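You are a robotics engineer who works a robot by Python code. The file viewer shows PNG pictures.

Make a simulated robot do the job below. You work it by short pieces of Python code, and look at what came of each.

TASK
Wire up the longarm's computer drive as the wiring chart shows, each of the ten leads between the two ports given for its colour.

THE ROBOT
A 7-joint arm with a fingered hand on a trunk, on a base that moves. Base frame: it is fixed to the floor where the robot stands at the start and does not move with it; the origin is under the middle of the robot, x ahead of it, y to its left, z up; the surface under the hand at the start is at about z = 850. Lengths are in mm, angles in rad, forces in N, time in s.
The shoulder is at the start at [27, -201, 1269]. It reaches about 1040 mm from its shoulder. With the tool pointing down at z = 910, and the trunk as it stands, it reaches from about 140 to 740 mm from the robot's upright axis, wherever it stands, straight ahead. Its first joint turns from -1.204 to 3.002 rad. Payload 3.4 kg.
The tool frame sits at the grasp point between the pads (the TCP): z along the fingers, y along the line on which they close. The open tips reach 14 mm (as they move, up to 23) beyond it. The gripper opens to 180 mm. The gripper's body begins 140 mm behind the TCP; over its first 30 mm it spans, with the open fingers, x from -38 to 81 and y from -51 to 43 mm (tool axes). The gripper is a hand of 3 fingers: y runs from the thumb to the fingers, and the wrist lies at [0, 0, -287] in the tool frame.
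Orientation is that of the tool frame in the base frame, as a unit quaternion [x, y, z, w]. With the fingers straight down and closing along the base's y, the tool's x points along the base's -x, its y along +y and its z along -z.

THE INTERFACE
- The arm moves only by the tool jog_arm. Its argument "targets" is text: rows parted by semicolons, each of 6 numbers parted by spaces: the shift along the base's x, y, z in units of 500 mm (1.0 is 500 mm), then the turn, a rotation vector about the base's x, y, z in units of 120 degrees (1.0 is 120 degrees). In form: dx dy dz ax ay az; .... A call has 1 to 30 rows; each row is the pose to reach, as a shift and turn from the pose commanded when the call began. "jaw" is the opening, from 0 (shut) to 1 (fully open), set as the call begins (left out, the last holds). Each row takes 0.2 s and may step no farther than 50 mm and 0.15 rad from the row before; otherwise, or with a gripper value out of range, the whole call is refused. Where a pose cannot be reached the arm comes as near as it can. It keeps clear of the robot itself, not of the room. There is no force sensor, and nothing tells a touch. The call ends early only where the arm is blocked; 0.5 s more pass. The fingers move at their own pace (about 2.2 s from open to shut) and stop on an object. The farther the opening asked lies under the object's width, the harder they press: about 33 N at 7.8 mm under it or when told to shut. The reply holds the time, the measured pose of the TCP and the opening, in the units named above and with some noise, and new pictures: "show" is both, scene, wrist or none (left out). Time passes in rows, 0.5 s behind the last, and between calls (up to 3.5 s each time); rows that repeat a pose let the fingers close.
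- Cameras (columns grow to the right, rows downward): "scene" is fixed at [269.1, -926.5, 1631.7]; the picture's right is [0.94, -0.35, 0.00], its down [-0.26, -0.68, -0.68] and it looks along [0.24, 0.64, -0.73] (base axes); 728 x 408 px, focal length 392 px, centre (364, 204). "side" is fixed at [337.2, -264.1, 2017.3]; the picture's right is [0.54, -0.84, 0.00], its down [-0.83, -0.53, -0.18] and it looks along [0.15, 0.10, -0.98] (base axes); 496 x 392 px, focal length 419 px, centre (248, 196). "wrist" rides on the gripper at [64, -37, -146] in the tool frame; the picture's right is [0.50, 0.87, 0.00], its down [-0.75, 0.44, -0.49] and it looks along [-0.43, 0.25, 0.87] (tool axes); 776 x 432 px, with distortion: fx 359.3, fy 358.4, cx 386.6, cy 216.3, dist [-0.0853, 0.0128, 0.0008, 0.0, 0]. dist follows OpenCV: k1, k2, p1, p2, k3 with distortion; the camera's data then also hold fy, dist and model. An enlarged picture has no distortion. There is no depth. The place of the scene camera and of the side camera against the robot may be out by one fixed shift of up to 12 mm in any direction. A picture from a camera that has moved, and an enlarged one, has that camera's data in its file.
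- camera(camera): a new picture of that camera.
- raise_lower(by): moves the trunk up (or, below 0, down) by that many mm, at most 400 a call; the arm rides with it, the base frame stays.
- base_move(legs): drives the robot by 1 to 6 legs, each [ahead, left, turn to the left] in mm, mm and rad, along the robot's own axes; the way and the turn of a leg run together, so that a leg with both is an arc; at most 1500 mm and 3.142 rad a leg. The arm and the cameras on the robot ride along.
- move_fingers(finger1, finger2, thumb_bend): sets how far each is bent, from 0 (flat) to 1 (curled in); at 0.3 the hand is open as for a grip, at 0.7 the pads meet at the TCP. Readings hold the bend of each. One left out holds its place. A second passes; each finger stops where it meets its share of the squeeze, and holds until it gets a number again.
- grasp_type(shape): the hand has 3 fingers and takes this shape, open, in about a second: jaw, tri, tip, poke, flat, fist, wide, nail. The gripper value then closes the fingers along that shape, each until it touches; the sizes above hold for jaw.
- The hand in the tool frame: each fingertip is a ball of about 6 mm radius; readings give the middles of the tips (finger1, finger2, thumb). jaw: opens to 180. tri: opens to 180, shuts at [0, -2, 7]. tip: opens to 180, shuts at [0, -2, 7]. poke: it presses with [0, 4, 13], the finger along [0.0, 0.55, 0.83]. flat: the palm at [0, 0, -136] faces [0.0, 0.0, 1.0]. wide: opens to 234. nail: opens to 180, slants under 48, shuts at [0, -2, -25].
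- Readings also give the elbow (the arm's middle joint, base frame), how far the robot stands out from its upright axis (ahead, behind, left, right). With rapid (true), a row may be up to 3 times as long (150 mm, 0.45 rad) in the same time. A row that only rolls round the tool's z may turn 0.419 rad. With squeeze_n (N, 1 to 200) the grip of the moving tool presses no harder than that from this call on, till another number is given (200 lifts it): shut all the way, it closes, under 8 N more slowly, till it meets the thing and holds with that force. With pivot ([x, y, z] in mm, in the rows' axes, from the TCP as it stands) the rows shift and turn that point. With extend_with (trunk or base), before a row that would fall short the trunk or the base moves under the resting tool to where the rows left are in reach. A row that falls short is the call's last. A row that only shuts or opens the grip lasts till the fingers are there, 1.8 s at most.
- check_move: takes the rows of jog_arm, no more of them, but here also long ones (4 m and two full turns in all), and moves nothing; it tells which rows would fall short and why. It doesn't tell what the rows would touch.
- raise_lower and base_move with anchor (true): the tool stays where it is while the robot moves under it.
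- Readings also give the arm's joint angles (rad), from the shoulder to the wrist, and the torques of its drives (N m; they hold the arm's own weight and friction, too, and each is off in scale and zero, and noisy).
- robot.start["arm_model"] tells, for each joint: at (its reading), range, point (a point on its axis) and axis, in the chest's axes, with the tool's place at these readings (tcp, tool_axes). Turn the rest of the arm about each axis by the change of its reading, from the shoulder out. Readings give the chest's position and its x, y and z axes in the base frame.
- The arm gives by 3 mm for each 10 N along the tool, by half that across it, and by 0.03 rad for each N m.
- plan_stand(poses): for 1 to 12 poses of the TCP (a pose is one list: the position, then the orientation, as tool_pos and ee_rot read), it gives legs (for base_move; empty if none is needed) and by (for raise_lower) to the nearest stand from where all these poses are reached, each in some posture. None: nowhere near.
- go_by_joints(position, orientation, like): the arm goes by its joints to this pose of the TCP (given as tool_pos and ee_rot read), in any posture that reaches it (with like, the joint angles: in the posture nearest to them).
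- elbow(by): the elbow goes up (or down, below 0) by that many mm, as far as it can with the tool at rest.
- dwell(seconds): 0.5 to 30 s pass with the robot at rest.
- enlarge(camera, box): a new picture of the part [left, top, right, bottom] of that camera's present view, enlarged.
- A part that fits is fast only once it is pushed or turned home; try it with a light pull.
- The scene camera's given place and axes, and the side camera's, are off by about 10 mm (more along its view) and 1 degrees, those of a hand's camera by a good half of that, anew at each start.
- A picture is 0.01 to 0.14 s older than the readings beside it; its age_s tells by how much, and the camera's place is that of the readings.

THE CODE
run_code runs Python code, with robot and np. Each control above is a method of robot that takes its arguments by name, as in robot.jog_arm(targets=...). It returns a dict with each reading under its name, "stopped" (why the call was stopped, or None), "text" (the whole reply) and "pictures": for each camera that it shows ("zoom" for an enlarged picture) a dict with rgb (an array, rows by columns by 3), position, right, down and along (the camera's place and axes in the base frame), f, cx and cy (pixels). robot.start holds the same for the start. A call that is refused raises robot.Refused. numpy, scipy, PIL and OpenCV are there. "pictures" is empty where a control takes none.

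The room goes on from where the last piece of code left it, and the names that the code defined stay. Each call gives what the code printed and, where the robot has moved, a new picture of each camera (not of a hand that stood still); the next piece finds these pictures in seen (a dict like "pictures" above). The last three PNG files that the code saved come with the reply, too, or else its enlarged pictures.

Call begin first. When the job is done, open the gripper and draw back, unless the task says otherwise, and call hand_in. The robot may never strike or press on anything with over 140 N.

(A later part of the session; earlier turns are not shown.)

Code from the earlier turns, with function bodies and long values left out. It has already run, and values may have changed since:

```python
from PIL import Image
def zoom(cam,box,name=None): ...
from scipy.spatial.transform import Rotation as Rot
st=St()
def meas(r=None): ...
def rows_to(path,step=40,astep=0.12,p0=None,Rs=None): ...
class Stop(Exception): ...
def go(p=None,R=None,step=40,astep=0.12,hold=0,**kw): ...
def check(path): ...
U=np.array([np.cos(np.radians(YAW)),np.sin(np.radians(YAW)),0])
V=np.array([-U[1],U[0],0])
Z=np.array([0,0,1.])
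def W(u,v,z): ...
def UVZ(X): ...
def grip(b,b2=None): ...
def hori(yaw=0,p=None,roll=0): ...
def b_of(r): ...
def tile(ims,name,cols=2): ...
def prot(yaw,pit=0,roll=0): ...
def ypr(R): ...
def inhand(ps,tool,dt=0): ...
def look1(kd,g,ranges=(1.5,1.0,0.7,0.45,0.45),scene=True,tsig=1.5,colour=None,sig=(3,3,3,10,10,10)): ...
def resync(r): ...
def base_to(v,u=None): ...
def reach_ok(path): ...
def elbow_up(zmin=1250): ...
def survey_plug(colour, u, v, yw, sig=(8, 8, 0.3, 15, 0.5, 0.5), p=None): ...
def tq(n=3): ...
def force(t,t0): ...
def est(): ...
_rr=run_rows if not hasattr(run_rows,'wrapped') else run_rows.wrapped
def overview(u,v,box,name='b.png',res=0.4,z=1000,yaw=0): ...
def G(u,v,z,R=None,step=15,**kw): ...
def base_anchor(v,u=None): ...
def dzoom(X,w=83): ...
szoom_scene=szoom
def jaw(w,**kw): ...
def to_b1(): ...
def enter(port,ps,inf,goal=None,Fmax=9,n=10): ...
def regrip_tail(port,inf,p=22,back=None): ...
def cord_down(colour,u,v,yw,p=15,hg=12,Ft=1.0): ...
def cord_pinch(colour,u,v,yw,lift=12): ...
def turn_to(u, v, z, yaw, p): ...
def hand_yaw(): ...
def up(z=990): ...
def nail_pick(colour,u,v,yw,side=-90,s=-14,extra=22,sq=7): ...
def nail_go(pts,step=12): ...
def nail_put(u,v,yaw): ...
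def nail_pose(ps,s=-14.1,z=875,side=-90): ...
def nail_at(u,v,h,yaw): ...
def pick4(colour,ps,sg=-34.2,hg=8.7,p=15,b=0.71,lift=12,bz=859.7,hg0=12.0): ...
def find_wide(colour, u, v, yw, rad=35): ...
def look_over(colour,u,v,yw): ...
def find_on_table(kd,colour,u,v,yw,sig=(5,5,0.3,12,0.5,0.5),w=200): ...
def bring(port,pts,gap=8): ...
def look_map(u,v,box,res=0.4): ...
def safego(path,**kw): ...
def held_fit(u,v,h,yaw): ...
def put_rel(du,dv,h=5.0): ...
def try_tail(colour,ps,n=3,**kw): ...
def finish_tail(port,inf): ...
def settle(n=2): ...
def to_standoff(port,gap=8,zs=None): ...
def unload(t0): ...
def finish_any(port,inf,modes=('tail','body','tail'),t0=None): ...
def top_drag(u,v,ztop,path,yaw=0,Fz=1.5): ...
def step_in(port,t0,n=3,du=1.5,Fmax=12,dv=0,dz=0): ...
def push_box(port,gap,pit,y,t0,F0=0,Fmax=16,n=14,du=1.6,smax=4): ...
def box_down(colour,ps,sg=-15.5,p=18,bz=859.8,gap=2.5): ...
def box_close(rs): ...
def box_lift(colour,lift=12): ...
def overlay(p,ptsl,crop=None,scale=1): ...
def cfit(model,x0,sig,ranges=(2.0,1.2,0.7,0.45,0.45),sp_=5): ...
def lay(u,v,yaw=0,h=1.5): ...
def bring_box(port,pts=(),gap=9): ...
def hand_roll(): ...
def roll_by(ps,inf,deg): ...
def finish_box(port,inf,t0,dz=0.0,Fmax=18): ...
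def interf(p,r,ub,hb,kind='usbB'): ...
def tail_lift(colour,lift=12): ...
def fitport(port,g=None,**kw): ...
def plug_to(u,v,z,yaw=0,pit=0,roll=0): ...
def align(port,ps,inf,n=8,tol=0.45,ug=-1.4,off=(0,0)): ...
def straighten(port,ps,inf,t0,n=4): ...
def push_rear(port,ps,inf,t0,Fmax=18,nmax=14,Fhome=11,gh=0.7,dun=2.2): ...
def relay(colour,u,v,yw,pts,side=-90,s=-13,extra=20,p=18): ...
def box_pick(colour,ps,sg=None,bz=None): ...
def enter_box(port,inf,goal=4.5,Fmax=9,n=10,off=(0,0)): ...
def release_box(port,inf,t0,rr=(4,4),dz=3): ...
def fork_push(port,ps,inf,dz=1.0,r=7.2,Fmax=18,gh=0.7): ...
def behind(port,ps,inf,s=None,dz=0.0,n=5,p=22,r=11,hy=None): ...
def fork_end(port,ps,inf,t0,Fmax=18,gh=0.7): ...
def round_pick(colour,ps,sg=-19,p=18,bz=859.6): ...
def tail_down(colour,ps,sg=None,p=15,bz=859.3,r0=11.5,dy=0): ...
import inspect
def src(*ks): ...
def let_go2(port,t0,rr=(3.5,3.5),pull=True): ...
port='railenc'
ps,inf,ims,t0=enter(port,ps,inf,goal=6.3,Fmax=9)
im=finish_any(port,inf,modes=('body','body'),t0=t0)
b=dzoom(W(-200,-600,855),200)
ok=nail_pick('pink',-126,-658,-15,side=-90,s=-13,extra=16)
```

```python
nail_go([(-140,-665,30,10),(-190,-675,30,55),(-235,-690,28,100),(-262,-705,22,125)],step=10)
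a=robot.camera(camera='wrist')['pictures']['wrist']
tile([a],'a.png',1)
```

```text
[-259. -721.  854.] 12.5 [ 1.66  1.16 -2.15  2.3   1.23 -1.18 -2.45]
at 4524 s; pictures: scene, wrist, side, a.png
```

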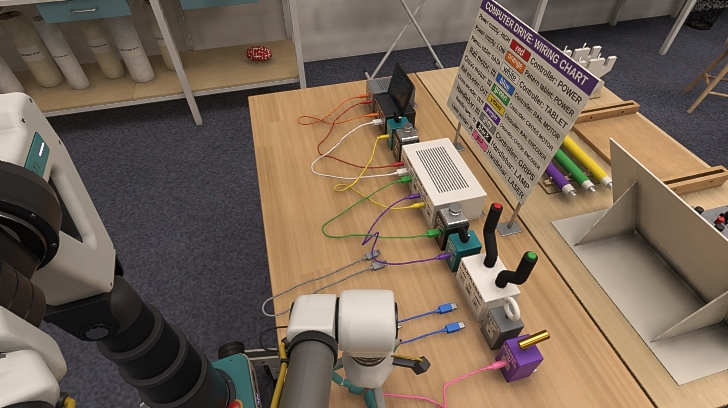

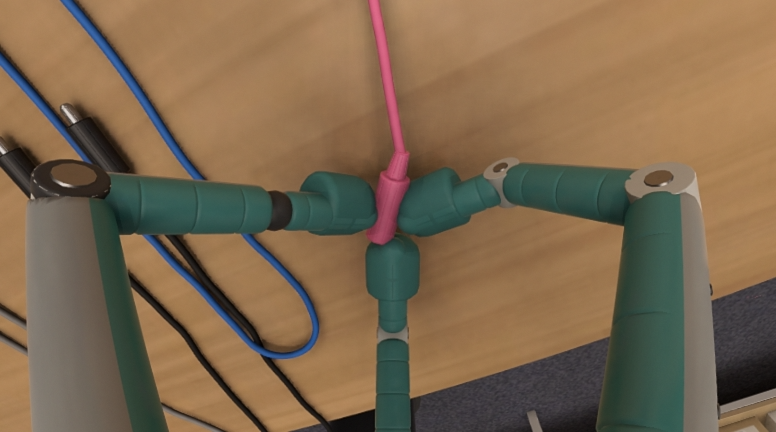

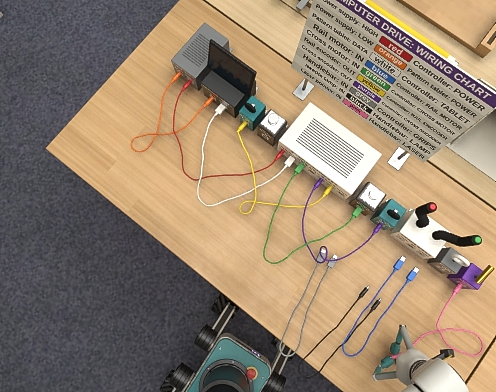

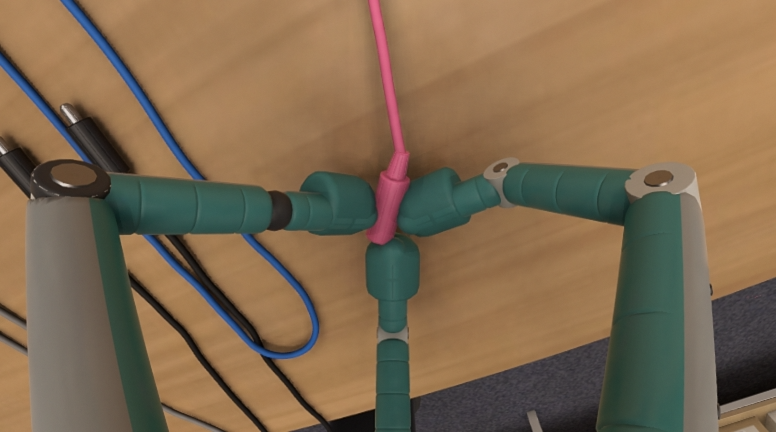

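```python
nail_put(-262,-705,125); up(); turn_to(-180,-640,1000,0,18); to_b1()
cam=np.array([64,-37,-146.]); rt=np.array([.5,.87,0]); dn=np.array([-.75,.44,-.49]); al=np.array([-.43,.25,.87])
for px,xx in (((296,233),8),((272,245),0),((200,380),0)):
    d=al+rt*(px[0]-386.6)/359.3+dn*(px[1]-216.3)/358.4; t=(xx-cam[0])/d[0]; P=cam+t*d
    R=hori(0,18); q=R.apply(P-np.array([0,8,7.1])); print(P.round(0),'rel. to pinch',(q@np.c_[U,V,Z]).round(0))
print('cam',(hori(0,18).apply(cam-np.array([0,8,7.1]))@np.c_[U,V,Z]).round(0))
turn_to(-110,-610,975,0,18)
u,v,yw=look_over('blue',-39,-599,0); Image.fromarray(st.top).save('a.png')
```

```text
[[36.8, 22.2, 8.0], [-36.4, 21.2, 7.6], [-1.0, 53.4, -37.4]]
[  8. -32. -66.] rel. to pinch [16. -8. 82.]
[  0. -36. -64.] rel. to pinch [20. -0. 81.]
[   0.  -37. -106.] rel. to pinch [  8.  -0. 121.]
cam [ -5. -64. 160.]
blobs [[0.0, -39.0, -598.0, 2.0], [44.0, -42.0, -643.0, 0.0]]
at 4542 s; pictures: scene, wrist, side, a.png
```

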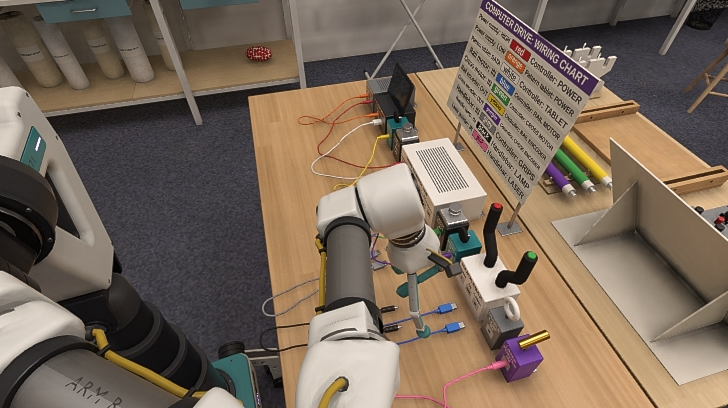

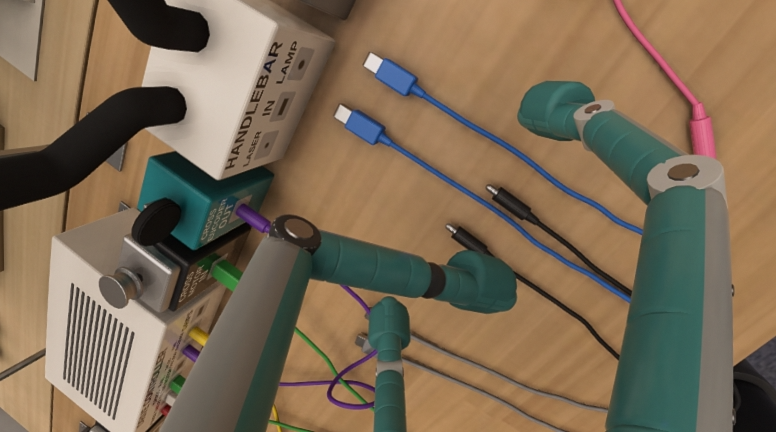

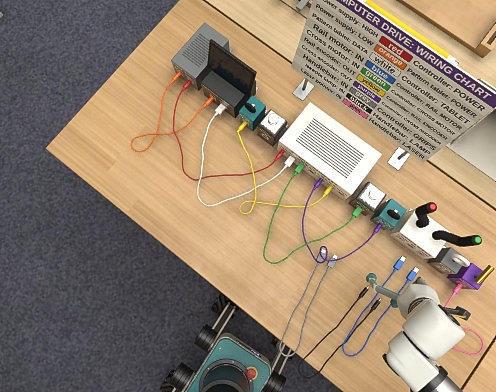

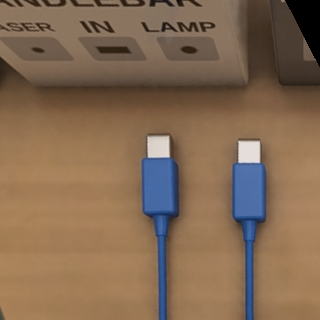

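```python
base_anchor(-410,-700); elbow_up(1300)
ps,top=survey_plug('blue',-39,-598,1,sig=(4,4,.3,8,.5,.5),p=18); print(st.usescene)
ps=box_pick('blue',ps)
tile([top]+st.dbg,'a.png',3)
```

```text
base None (array([-698.97, -408.83]), -0.007) tool [-107. -607.  975.] [189.7, -852.5, 1321.8]
blue at [ -40.  -599.6  856.4] yaw 1.0 inl 0.82 score 552
  blocked area left/right mm2 [0.0, 0.0]
True
blue at [ -38.9 -600.2  856.5] yaw 0.7 inl 0.78 score 545
blue at [ -39.6 -599.2  857. ] yaw 0.6 inl 0.76 score 567
  balls [[-16.0, -19.8, 2.8], [-16.2, 16.0, 1.4]] mid [-16.1  -1.9   2.1] dyaw -0.2 bz 859.3
blue at [ -41.2 -598.6  856.4] yaw 0.7 inl 0.80 score 552
  balls [[-16.9, -17.3, 2.0], [-18.9, 17.9, 1.1]] mid [-17.9   0.3   1.5] dyaw -0.1 bz 858.4
  r 11.5 [[16.3, 11.4, 5.5], [-8.3, 6.3, 7.0]]
[[16.4, 9.3, 11.4], [7.6, -11.6, -2.0]]
plug [ -42.3 -611.8  869.1] ypr [ 34.5 -26.2  -2.1] inl 0.55 balls [-13.    8.1 -11.7] [-7.2  0.8 13. ]
frac 0.81 relyaw 29.6 [[15.7, 13.9, 10.8], [12.1, -8.4, -2.8]]
Traceback (most recent call last):
  File "code368", line 3, in <module>
    ps=box_pick('blue',ps)
  File "code316", line 6, in box_pick
    if ps is None or abs(f[0][1]-f[1][1])>3 or abs(f[0][2]-f[1][2])>2.2 or st.frac<0.6: tile(st.dbg[1:]+ims,'a.png',2); raise Stop('poor pinch')
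                                                                                                                        ^^^^^^^^^^^^^^^^^^^^^^^^
Stop: poor pinch
at 4564 s; pictures: scene, wrist, side, a.png
```

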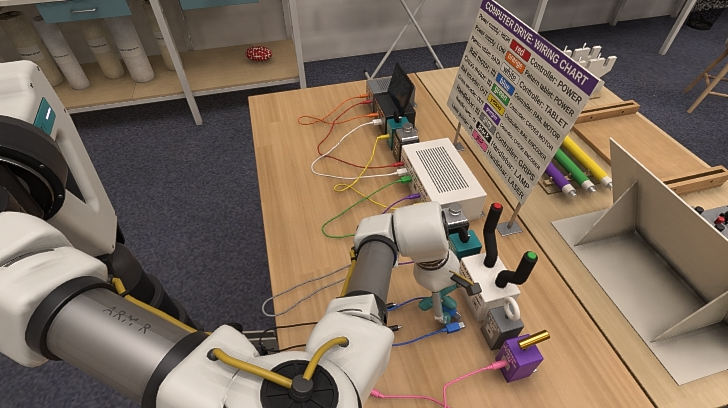

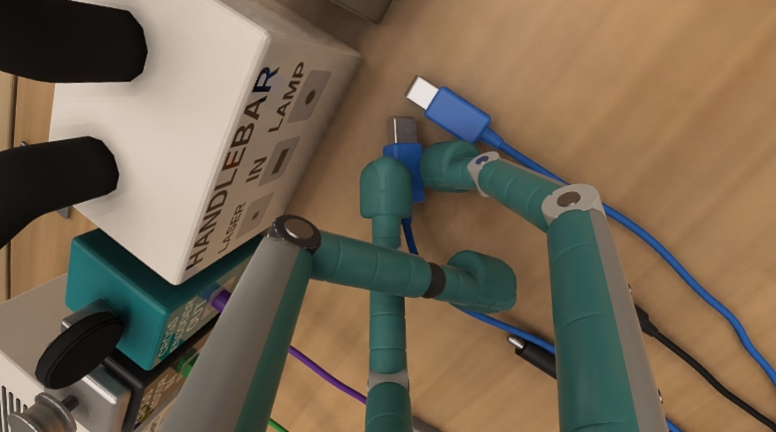

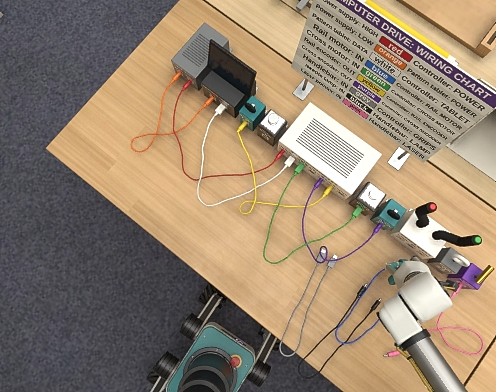

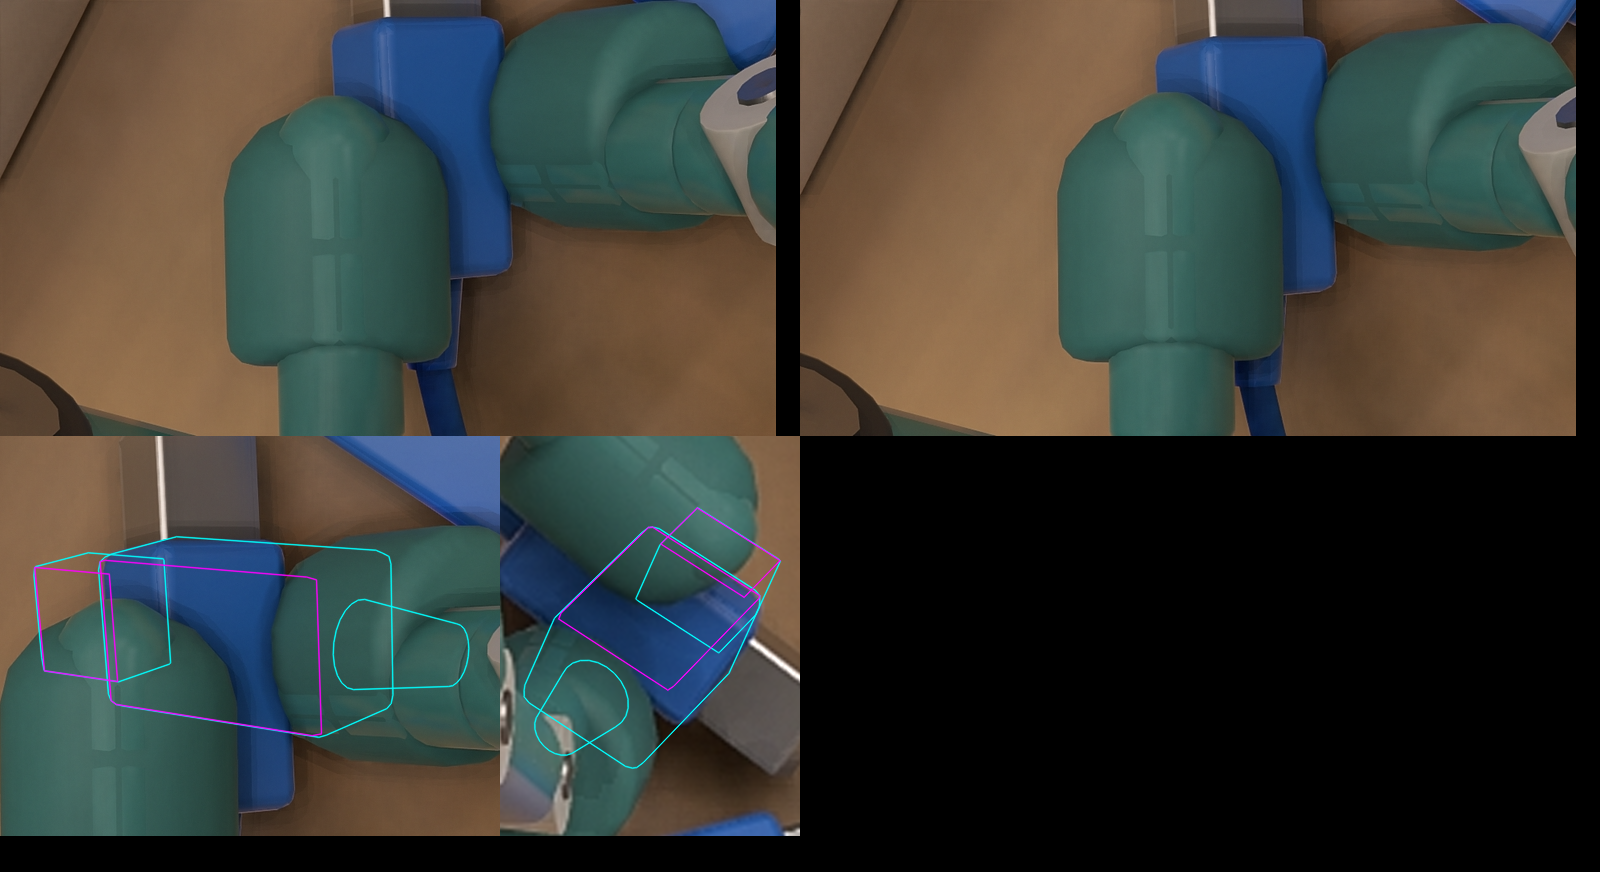

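```python
f=np.array(st.last['fingertips'][:2]); B=np.c_[U,V,Z]
a=st.R.apply(f[1]-f[0])@B; print(a.round(1),np.degrees(np.arcsin(a[2]/np.linalg.norm(a))),np.degrees(np.arctan2(a[1],a[0]))-90)
mid=f.mean(0); C=meas()[0]+meas()[1].apply(mid); print(UVZ(C).round(1))
aw=st.R.apply(f[1]-f[0]); ax=np.cross(aw,Z); ax/=np.linalg.norm(ax)
tilt=np.arcsin(a[2]/np.linalg.norm(a))
Rn=Rot.from_rotvec(Z*np.radians(35))*Rot.from_rotvec(-ax*tilt*0.8)*st.R
print((Rn.apply(f[1]-f[0])@B).round(1),(Rn.apply([0,0,1])@B).round(2))
go(st.p-U*30+Z*10,step=6)
safego([(W(-100,-560,885)-Rn.apply(mid),Rn)],step=6,astep=0.05)
print(st.last['fingertips'],st.last['joint angles'])
tile([zoom('wrist',[250,70,550,270]),dzoom(W(-100,-560,880),100)],'a.png',2)
```

```text
[17.   3.8 19.8] 48.755969820178485 -77.30024617524408
[ -52.3 -611.9  874.8]
[17.5 19.2  4.5] [-0.2  -0.31 -0.93]
[[15.7, 13.9, 10.8], [12.9, -7.9, -3.4], [-1.0, 53.4, -37.4]] [1.583, 0.428, -1.979, 1.457, 1.656, -1.541, -2.683]
at 4570 s; pictures: scene, wrist, side, a.png
```

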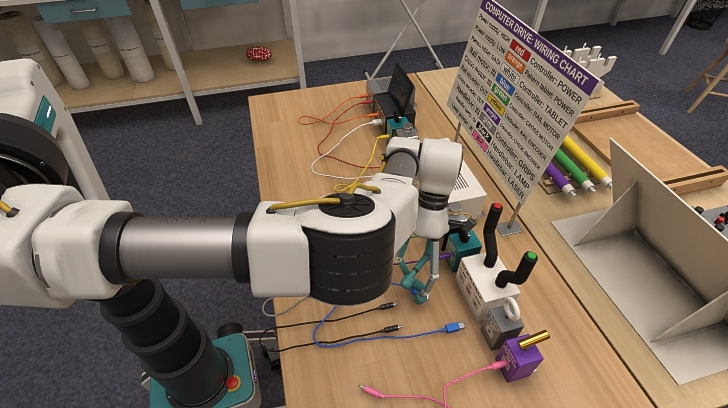

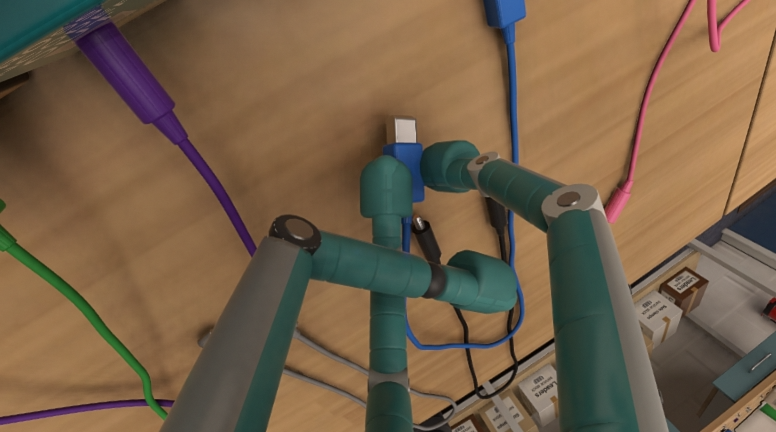

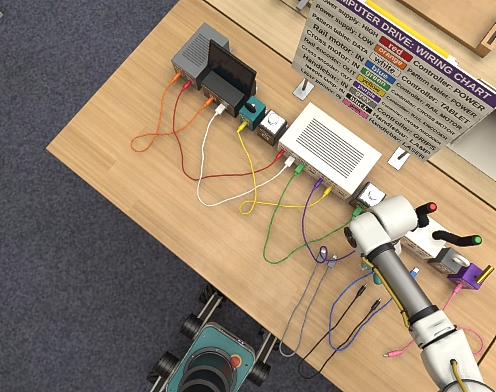

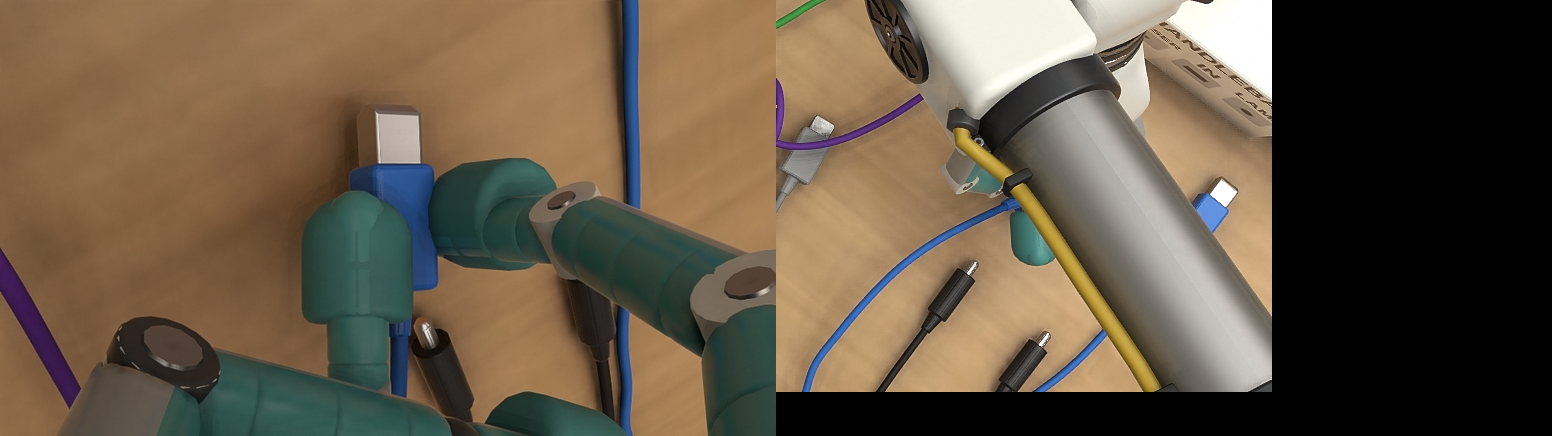

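```python
C=meas()[0]+meas()[1].apply(mid)
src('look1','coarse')
s=szoom_scene(C,70); Image.fromarray(s['rgb']).save('a.png')
```

```text
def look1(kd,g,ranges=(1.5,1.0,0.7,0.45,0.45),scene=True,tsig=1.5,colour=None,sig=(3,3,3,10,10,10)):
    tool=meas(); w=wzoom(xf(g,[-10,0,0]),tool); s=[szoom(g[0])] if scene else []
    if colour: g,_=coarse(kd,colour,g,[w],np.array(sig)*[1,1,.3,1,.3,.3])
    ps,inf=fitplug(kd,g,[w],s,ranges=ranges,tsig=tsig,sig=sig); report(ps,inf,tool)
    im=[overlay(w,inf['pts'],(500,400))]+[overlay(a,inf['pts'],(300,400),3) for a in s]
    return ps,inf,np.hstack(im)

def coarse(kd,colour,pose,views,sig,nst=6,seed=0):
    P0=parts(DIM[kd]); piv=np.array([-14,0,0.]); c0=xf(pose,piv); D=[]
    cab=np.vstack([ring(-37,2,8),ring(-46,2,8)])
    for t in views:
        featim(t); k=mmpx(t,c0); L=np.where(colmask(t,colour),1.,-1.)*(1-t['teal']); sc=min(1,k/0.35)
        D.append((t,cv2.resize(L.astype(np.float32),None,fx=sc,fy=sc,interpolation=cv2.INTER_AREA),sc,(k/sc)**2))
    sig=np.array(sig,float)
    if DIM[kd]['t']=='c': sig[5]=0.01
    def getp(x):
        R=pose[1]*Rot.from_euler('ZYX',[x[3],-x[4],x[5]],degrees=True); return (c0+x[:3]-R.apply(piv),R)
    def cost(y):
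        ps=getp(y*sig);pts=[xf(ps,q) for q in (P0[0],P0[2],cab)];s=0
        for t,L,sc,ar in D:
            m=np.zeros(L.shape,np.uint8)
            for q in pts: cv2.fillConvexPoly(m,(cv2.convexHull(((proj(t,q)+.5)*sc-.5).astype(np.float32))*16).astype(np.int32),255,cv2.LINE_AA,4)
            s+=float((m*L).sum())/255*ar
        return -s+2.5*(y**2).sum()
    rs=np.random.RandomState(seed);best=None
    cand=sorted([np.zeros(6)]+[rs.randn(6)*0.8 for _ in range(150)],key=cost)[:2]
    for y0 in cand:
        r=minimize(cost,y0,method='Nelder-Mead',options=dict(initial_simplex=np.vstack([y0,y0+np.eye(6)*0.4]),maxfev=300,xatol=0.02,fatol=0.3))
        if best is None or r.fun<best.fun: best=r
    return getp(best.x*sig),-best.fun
at 4570 s; pictures: a.png
```

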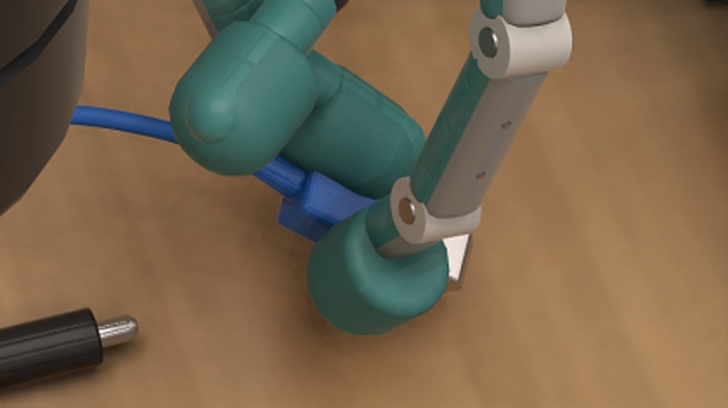

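```python
best=None
for yw0,p0 in ((-35,-20),(-25,-30)):
    R0=prot(yw0,p0,0); g=(C+R0.apply([14,0,-2]),R0)
    p1,i1,im=look1('usbB',g,colour='blue',sig=(4,4,4,15,15,20),tsig=1.0)
    if best is None or i1['inl']>best[1]['inl']: best=(p1,i1,im)
ps,inf,im=best; tile([im],'a.png',1)
```

```text
plug [ -92.  -565.8  873.8] ypr [-31.  -26.4   4.6] inl 0.74 balls [-14.4 -11.7   3.7] [-11.7  13.8   8.9]
plug [ -91.9 -565.7  873.6] ypr [-30.8 -26.    6.9] inl 0.70 balls [-14.4 -11.4   4.3] [-11.6  14.2   8.4]
at 4570 s; pictures: a.png
```

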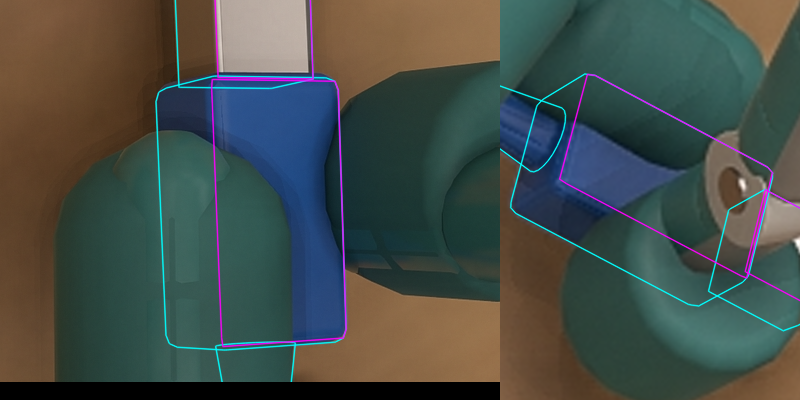

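```python
st.H=inhand(ps,meas(),inf['dt'])
p_,R_=plug_to(-95,-556,882,-25,-4,0); print((R_.apply([0,0,1])@B).round(2))
safego([(p_,R_)],step=6,astep=0.05)
t0=tq(3)
for z in (872,866,863,861,859.5,858.5):
    p_,R_=plug_to(-95,-556,z,-25,-4,0); go(st.p+p_-est(),R_,step=4); F=force(tq(2),t0); print(z,F.round(1))
    if F[2]<-1.5: break
grip(b_of(11),b_of(6)); grip(b_of(20),b_of(14)); grip(b_of(24)); go(st.p+Z*45,step=10)
go(st.p+Z*20-U*15,hori(0,18),step=15)
u,v,yw=look_over('blue',-95,-556,-25); ps,top=survey_plug('blue',u,v,yw,sig=(4,4,.3,8,.5,.5),p=18); tile([top],'a.png',1)
```

```text
[0.75 0.63 0.17]
STOPPED: stopped in row 12: the arm was blocked; the commanded pose is now the measured one
time: 4581.4
tool_pos: [515.0, -542.1, 911.7]
ee_rot: [-0.516, 0.51, -0.091, 0.682]
width: 57.6
shape: fingers
bend: [0.72, 0.7, 1.0]
fingertips: [[2.2, -3.9, 7.4], [-5.1, 4.1, 6.7], [-1.0, 53.4, -37.4]]
joint angles: [-0.147, 0.82, -0.476, 1.784, 0.115, 0.307, -1.998]
joint torques: [7.88, 12.08, 7.37, 7.85, -0.75, 0.73, -0.01]
elbow: [-47.2, -809.3, 1036.5]
joints allow a turn about the tool's z of: [5.934, -1.92]
trunk travel left (down, up): [-415.0, 127.0]
robot x, y, heading: [-55.0, -337.7, -0.004]
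stands out: [588.0, 276.0, 246.0, 564.0]
chest position: [-49.1, -342.2, 1308.9]
chest axes: [[0.9999, -0.0043, -0.0118], [0.0043, 1.0, 0.0053], [0.0118, -0.0053, 0.9999]]
stopped in row 12: the arm was blocked; the commanded pose is now the measured one
Traceback (most recent call last):
  File "code221", line 10, in safego
    reach_ok(rows_to(part,150,0.45)[:30]); r=gopath(part,**kw)
                                             ~~~~~~^^^^^^^^^^^
  File "code4", line 42, in gopath
    return run_rows(rows_to(path,step,astep),hold,**kw)
  File "code111", line 12, in run_rows
    r=_rr(rows,hold,**kw); kupdate(); return r
  File "code4", line 36, in run_rows
    raise Stop(r['stopped'])
Stop: stopped in row 12: the arm was blocked; the commanded pose is now the measured one
at 4581 s; pictures: scene, wrist, side
```

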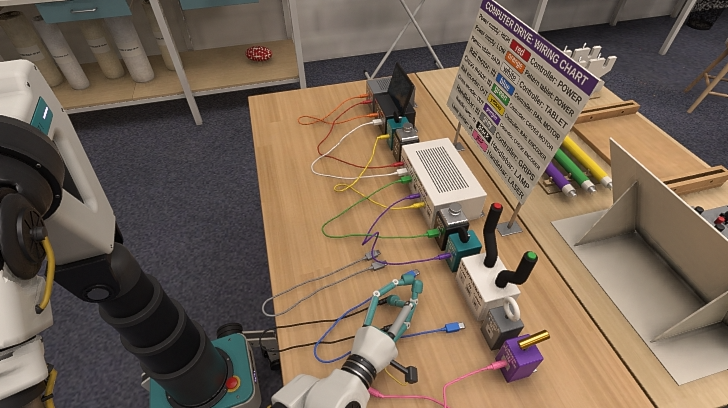

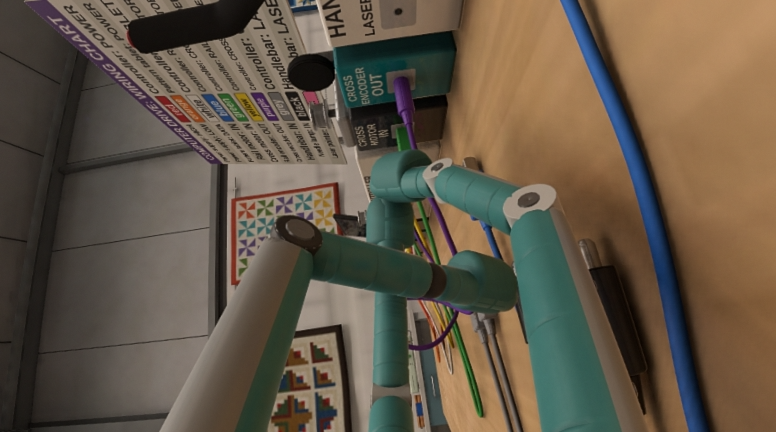

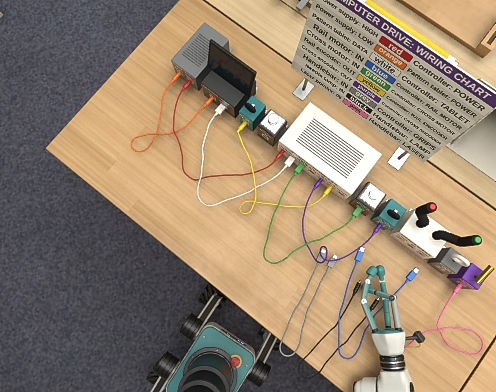

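```python
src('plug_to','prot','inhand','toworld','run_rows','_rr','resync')
print(UVZ(st.p),UVZ(meas()[0]),(st.R*meas()[1].inv()).magnitude(),(meas()[1].apply([0,0,1])@B).round(2))
print(ypr(ps[1]), st.H[0], st.H[1].as_quat())
```

```text
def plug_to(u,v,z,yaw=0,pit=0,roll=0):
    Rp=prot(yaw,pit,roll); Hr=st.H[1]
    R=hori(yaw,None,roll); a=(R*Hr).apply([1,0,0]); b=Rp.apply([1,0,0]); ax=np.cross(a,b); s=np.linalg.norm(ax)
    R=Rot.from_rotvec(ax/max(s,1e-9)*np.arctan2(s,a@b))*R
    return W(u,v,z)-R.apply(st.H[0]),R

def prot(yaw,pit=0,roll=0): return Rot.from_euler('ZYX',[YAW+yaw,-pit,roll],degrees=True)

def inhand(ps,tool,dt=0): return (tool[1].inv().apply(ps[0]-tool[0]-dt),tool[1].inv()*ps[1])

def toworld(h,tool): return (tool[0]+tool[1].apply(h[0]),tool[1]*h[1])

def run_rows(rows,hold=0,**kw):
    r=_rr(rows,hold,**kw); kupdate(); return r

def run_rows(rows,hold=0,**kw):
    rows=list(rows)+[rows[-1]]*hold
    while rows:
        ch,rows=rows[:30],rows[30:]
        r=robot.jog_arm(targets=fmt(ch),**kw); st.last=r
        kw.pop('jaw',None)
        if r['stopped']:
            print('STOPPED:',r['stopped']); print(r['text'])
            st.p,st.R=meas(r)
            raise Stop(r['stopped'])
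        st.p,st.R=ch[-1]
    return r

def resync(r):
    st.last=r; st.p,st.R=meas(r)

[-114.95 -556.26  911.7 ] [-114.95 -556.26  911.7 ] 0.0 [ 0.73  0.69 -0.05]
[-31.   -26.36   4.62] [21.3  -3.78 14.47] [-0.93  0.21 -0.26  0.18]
at 4581 s; pictures: none, as the robot has not moved
```

```python
print(check([(st.p+Z*60,st.R),(st.p+Z*160,st.R)])[:200])
r=go(st.p+Z*40,step=10); print(r['elbow'],r['joint angles'],r['joint torques'])
r=go(st.p+Z*120,step=20); print(r['elbow'],r['joint angles'],r['joint torques'])
```

```text
every row is in reach
fingertips at the last pose, as now bent (base frame): [[523.0, -541.0, 1073.0], [516.0, -533.0, 1071.0], [463.0, -542.0, 1031.0]]
[-47.5, -822.2, 1046.8] [-0.168, 0.866, -0.429, 1.883, 0.108, 0.241, -1.948] [6.32, 12.82, 8.92, 7.43, -0.67, 0.71, 0.0]
[-44.6, -859.7, 1100.2] [-0.188, 1.023, -0.295, 2.142, 0.11, 0.044, -1.77] [7.03, 14.32, 8.84, 6.82, -0.7, 0.57, -0.01]
at 4585 s; pictures: scene, wrist, side
```

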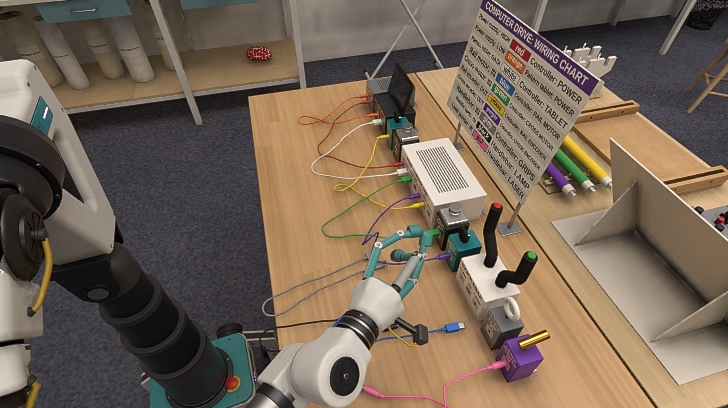

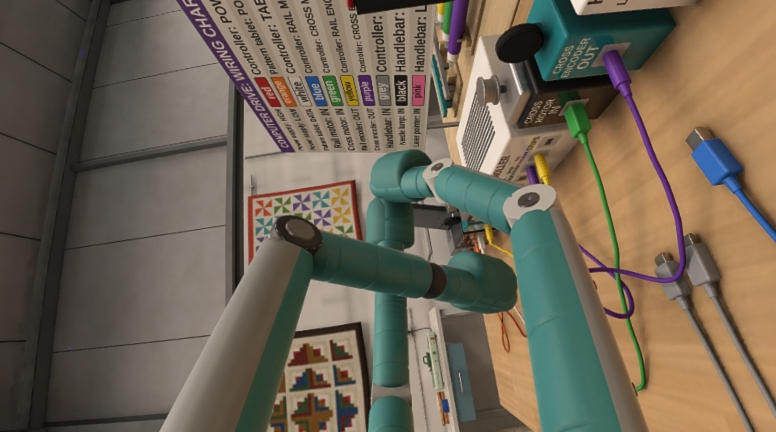

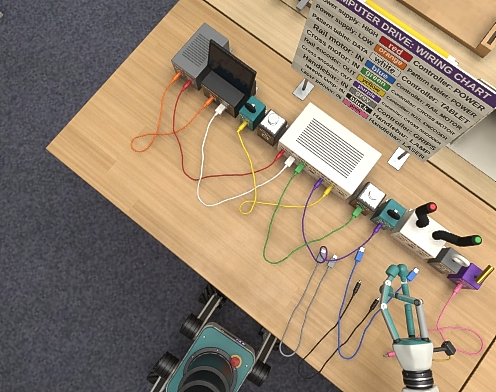

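```python
from scipy.spatial.transform import Slerp
R0_=st.R; R1_=hori(0,18); sl=Slerp([0,1],Rot.concatenate([R0_,R1_])); P0_=st.p.copy(); P1_=W(-160,-600,1040)
for k in (0.25,0.5,0.75,1.0):
    q=(P0_+(P1_-P0_)*k,sl(k)); reach_ok(rows_to([q],150,0.45)); r=go(*q,step=20,astep=0.08); print(k,r['elbow'],r['joint angles'])
_rr0=_rr
def _rr(rows,hold=0,**kw):
    rows=list(rows)
    for p,R in rows:
        if R.apply([0,0,1])[2]>-np.cos(np.radians(40)): print('REFUSED: tool tilt over 40 deg'); raise Stop('tilt')
    return _rr0(rows,hold,**kw)
elbow_up(1300); print(st.last['elbow'],st.last['joint angles'])
```

```text
0.25 [-124.0, -647.4, 949.7] [-0.326, 0.297, -0.105, 2.093, -0.319, 0.091, -2.192]
0.5 [-101.7, -454.7, 940.1] [-0.257, -0.227, 0.042, 1.833, -0.291, 0.585, -2.826]
NOT IN REACH: would fall short: row 1, 2 (row 1: the arm would meet the robot's body; short by 9.0 mm and 0.262 rad; another posture of the arm reaches the last pose; with extend_with the robot looks for a place from which the rows are in reach)
fingertips at the last pose, as now bent (base frame): [[478.0, -575
Traceback (most recent call last):
  File "code375", line 4, in <module>
    q=(P0_+(P1_-P0_)*k,sl(k)); reach_ok(rows_to([q],150,0.45)); r=go(*q,step=20,astep=0.08); print(k,r['elbow'],r['joint angles'])
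                               ~~~~~~~~^^^^^^^^^^^^^^^^^^^^^^^
  File "code41", line 6, in reach_ok
    if not t.startswith('every'): print('NOT IN REACH:',t[:300]); raise Stop('reach')
                                                                  ^^^^^^^^^^^^^^^^^^^
Stop: reach
at 4589 s; pictures: scene, wrist, side
```

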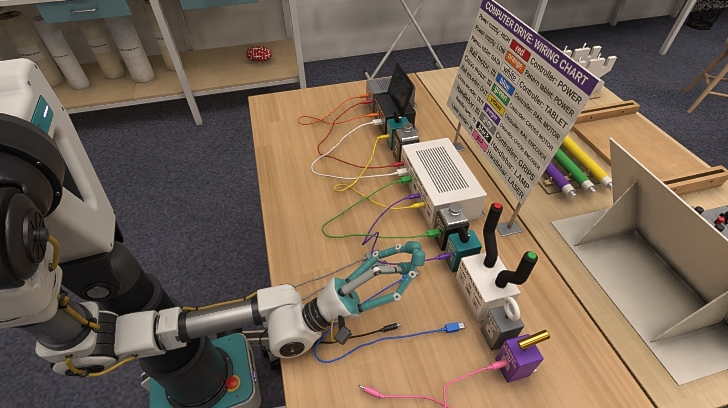

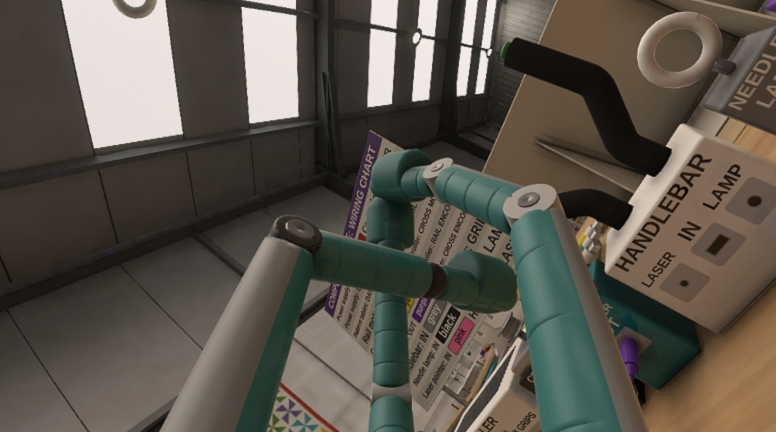

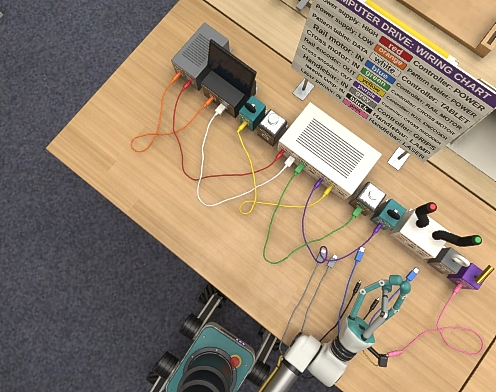

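```python
P,R=meas(); print('tcp',UVZ(P).round(0),'z axis',(R.apply([0,0,1])@B).round(2),'wrist',UVZ(P+R.apply([0,0,-287])).round(0),'cam',UVZ(P+R.apply([64,-37,-146])).round(0),'elbow',UVZ(np.array(st.last['elbow'])).round(0))
print(st.last['joint angles'],st.last['joint torques'],st.last['trunk travel left (down, up)'])
print((R1_*R0_.inv()).magnitude(), (R0_.apply([0,0,1])@B).round(2),(R1_.apply([0,0,1])@B).round(2),(st.R*R.inv()).magnitude())
for k in np.linspace(0,1,9): print(k,(sl(k).apply([0,0,1])@B).round(2))
```

```text
tcp [-137. -577. 1056.] z axis [0.85 0.04 0.53] wrist [-380. -590.  904.] cam [-269. -655.  998.] elbow [-737. -531.  940.]
[-0.257, -0.227, 0.042, 1.833, -0.291, 0.585, -2.826] [5.45, -3.5, -0.42, 8.76, -0.84, 0.81, -0.07] [-415.0, 127.0]
2.1746202350427146 [ 0.73  0.69 -0.05] [ 0.14 -0.26  0.96] 0.0030791143594467753
0.0 [ 0.73  0.69 -0.05]
0.125 [0.84 0.53 0.07]
0.25 [0.9  0.37 0.22]
0.375 [0.91 0.2  0.37]
0.5 [0.85 0.05 0.53]
0.625 [ 0.73 -0.09  0.68]
0.75 [ 0.56 -0.18  0.81]
0.875 [ 0.36 -0.24  0.9 ]
1.0 [ 0.14 -0.26  0.96]
at 4589 s; pictures: none, as the robot has not moved
```

```python
print(check([(st.p+Z*50,st.R),(st.p+Z*150,st.R)])[:160])
r=go(st.p+Z*50,step=10); print(r['elbow'],r['joint angles'],r['joint torques'])
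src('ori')
import dis
def gl(fn,seen=None):
    seen=seen if seen is not None else {}
    def names(co):
        o=set(i.argval for i in dis.get_instructions(co) if i.opname in ('LOAD_GLOBAL',))
        for c in co.co_consts:
            if hasattr(c,'co_code'): o|=names(c)
        return o
    return names(fn.__code__)
use={}
for k,v in list(globals().items()):
    if hasattr(v,'__code__'):
        for n in gl(v):
            if n in globals() and not hasattr(globals()[n],'__code__') and not inspect.ismodule(globals()[n]) and not inspect.isclass(globals()[n]): use.setdefault(n,[]).append(k)
for n,l in sorted(use.items()): print(n,type(globals()[n]).__name__,l[:5])
```

```text
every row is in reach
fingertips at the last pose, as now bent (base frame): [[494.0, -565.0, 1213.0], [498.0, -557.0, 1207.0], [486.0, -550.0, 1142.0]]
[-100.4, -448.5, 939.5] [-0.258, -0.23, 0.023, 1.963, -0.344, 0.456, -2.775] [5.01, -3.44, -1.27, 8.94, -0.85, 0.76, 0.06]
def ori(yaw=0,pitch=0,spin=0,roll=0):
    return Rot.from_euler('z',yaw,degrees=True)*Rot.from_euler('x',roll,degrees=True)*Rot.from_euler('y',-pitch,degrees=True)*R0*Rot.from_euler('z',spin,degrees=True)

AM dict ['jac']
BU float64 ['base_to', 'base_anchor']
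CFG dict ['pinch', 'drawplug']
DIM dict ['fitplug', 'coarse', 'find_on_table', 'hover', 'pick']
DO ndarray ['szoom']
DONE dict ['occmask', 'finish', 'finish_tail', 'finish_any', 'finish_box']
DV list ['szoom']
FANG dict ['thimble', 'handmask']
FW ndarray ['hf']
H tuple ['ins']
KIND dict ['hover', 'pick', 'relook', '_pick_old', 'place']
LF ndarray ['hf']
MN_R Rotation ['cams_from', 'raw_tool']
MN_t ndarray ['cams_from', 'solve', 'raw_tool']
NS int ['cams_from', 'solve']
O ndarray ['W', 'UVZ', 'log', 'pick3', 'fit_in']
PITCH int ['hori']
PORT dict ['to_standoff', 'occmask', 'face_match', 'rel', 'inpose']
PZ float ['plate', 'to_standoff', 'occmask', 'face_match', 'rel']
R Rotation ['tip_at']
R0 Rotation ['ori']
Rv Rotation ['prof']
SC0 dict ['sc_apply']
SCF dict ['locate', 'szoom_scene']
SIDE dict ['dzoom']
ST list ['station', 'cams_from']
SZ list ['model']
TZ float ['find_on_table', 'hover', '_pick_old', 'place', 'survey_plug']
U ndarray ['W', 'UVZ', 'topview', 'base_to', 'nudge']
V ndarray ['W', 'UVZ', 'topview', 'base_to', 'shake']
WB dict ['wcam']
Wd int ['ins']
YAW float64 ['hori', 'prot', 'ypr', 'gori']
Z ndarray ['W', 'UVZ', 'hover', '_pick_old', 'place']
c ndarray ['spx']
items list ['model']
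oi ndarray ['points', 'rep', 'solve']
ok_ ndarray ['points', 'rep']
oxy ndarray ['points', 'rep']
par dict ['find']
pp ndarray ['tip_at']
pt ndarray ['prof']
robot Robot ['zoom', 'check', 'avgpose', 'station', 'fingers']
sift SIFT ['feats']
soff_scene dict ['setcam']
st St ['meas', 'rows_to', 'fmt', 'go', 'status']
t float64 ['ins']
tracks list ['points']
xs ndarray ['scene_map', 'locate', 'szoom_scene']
at 4591 s; pictures: scene, wrist, side
```

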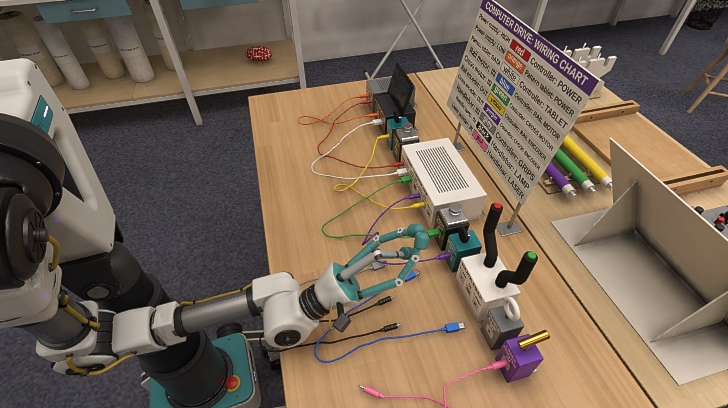

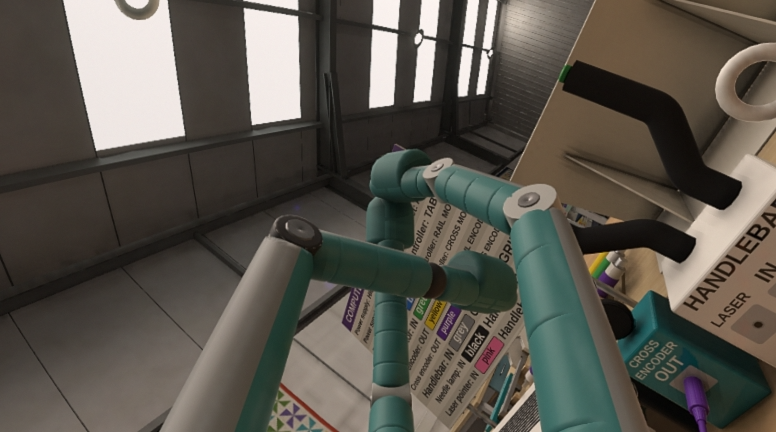

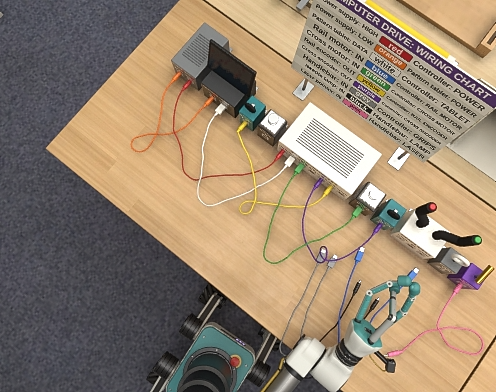

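```python
def _mkori():
    RD=Rot.from_quat([0,1,0,0])
    def ori(yaw=0,pitch=0,spin=0,roll=0):
        return Rot.from_euler('z',yaw,degrees=True)*Rot.from_euler('x',roll,degrees=True)*Rot.from_euler('y',-pitch,degrees=True)*RD*Rot.from_euler('z',spin,degrees=True)
    return ori
ori=_mkori(); R0=Rot.from_quat([0,1,0,0])
print(hori(-10,0).as_quat().round(3),'expected about [-0.604 0.797 0 0.002]',(hori(0,18).apply([0,0,1])@B).round(2),(hori(0,18).apply([64,-45,-153.1])@B).round(0))
r=robot.raise_lower(by=100); resync(r); print(r['stopped'],UVZ(st.p).round(0),r['elbow'])
r=robot.base_move(legs=[[-220,0,0]]); resync(r); print(r['stopped'],UVZ(st.p).round(0),r['elbow'],r['stands out'])
```

```text
[-0.6  0.8  0.   0. ] expected about [-0.604 0.797 0 0.002] [ 0.31 -0.   -0.95] [ -5. -64. 160.]
None [-137. -580. 1205.] [-102.8, -451.8, 1037.6]
None [-363. -603. 1206.] [-328.5, -452.0, 1033.9] [563.0, 276.0, 248.0, 311.0]
at 4594 s; pictures: scene, wrist, side
```

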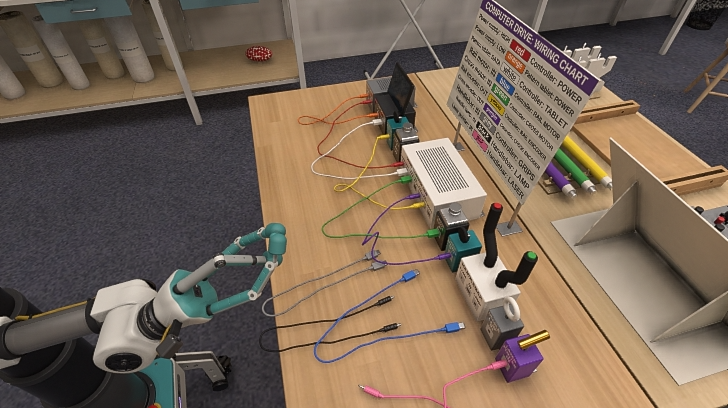

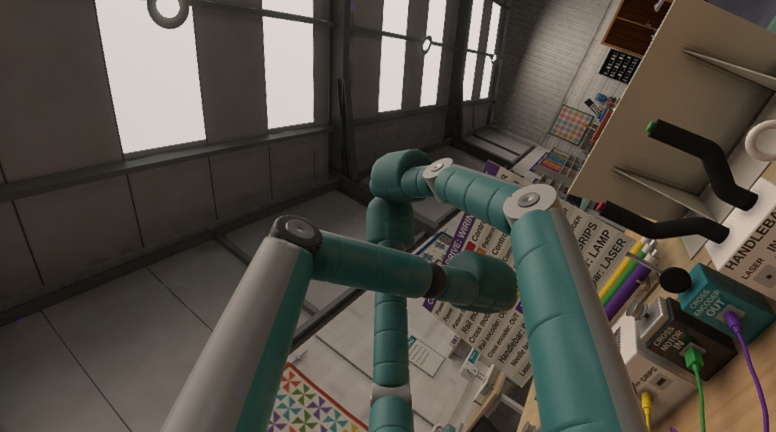

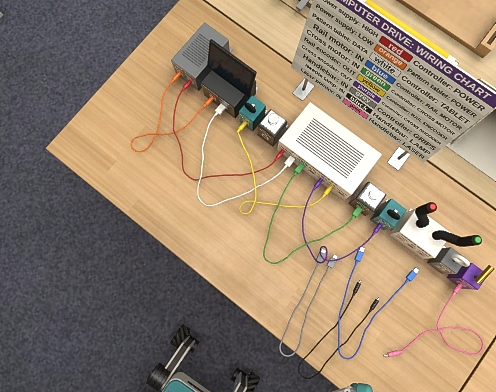

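```python
r=robot.go_by_joints(position=[float(x) for x in W(-385,-610,1140)],orientation=[float(x) for x in hori(0,15).as_quat()],like=[1.92,1.03,-1.96,2.32,1.37,-1.34,-1.74]); resync(r)
print(r['stopped'],UVZ(st.p).round(0),(st.R.apply([0,0,1])@B).round(2),r['elbow'],r['joint angles'],r['fingertips'])
_rr0=_rr
def _rr(rows,hold=0,**kw):
    rows=list(rows)
    for p,R in rows:
        if R.apply([0,0,1])[2]>-np.cos(np.radians(40)): print('REFUSED: tool tilt over 40 deg'); raise Stop('tilt')
    return _rr0(rows,hold,**kw)
```

```text
None [-385. -611. 1140.] [ 0.26  0.   -0.97] [-47.8, -854.9, 1458.9] [1.82, 1.042, -1.89, 2.295, 1.335, -1.353, -1.773] [[2.2, -3.9, 7.4], [-5.1, 4.1, 6.7], [-1.0, 53.4, -37.4]]
at 4601 s; pictures: scene, wrist, side
```

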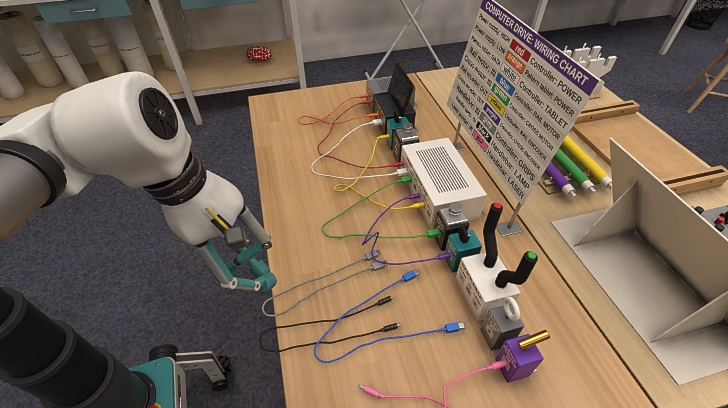

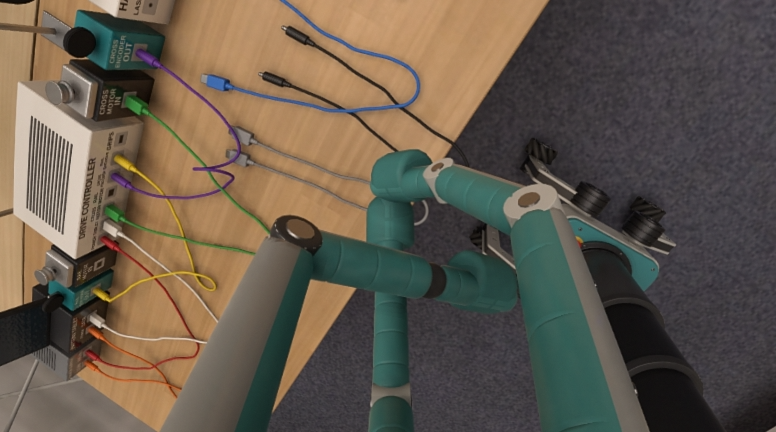

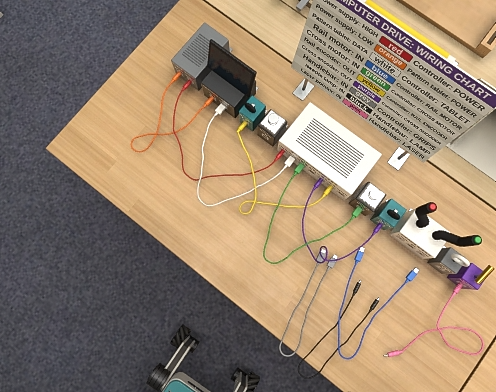

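```python
base_to(-390,-705); r=robot.raise_lower(by=-100); resync(r); st.kb=None; st.hyR=None; print(UVZ(st.p).round(0),r['elbow'],r['trunk travel left (down, up)'])
elbow_up(1300)
overview(-190,-570,(10,-420,-380,-760),'b.png',res=0.45,z=1060)
```

```text
base None [-52.5, -315.0, -0.005] (array([-702.19, -386.64]), -0.005) tool [-159.56 -566.44 1139.3 ]
[-161. -565. 1040.] [184.8, -838.4, 1269.1] [-420.0, 123.0]
elbow 1269.1 -> [182.1, -838.6, 1331.3]
at 4611 s; pictures: scene, wrist, side, b.png
```

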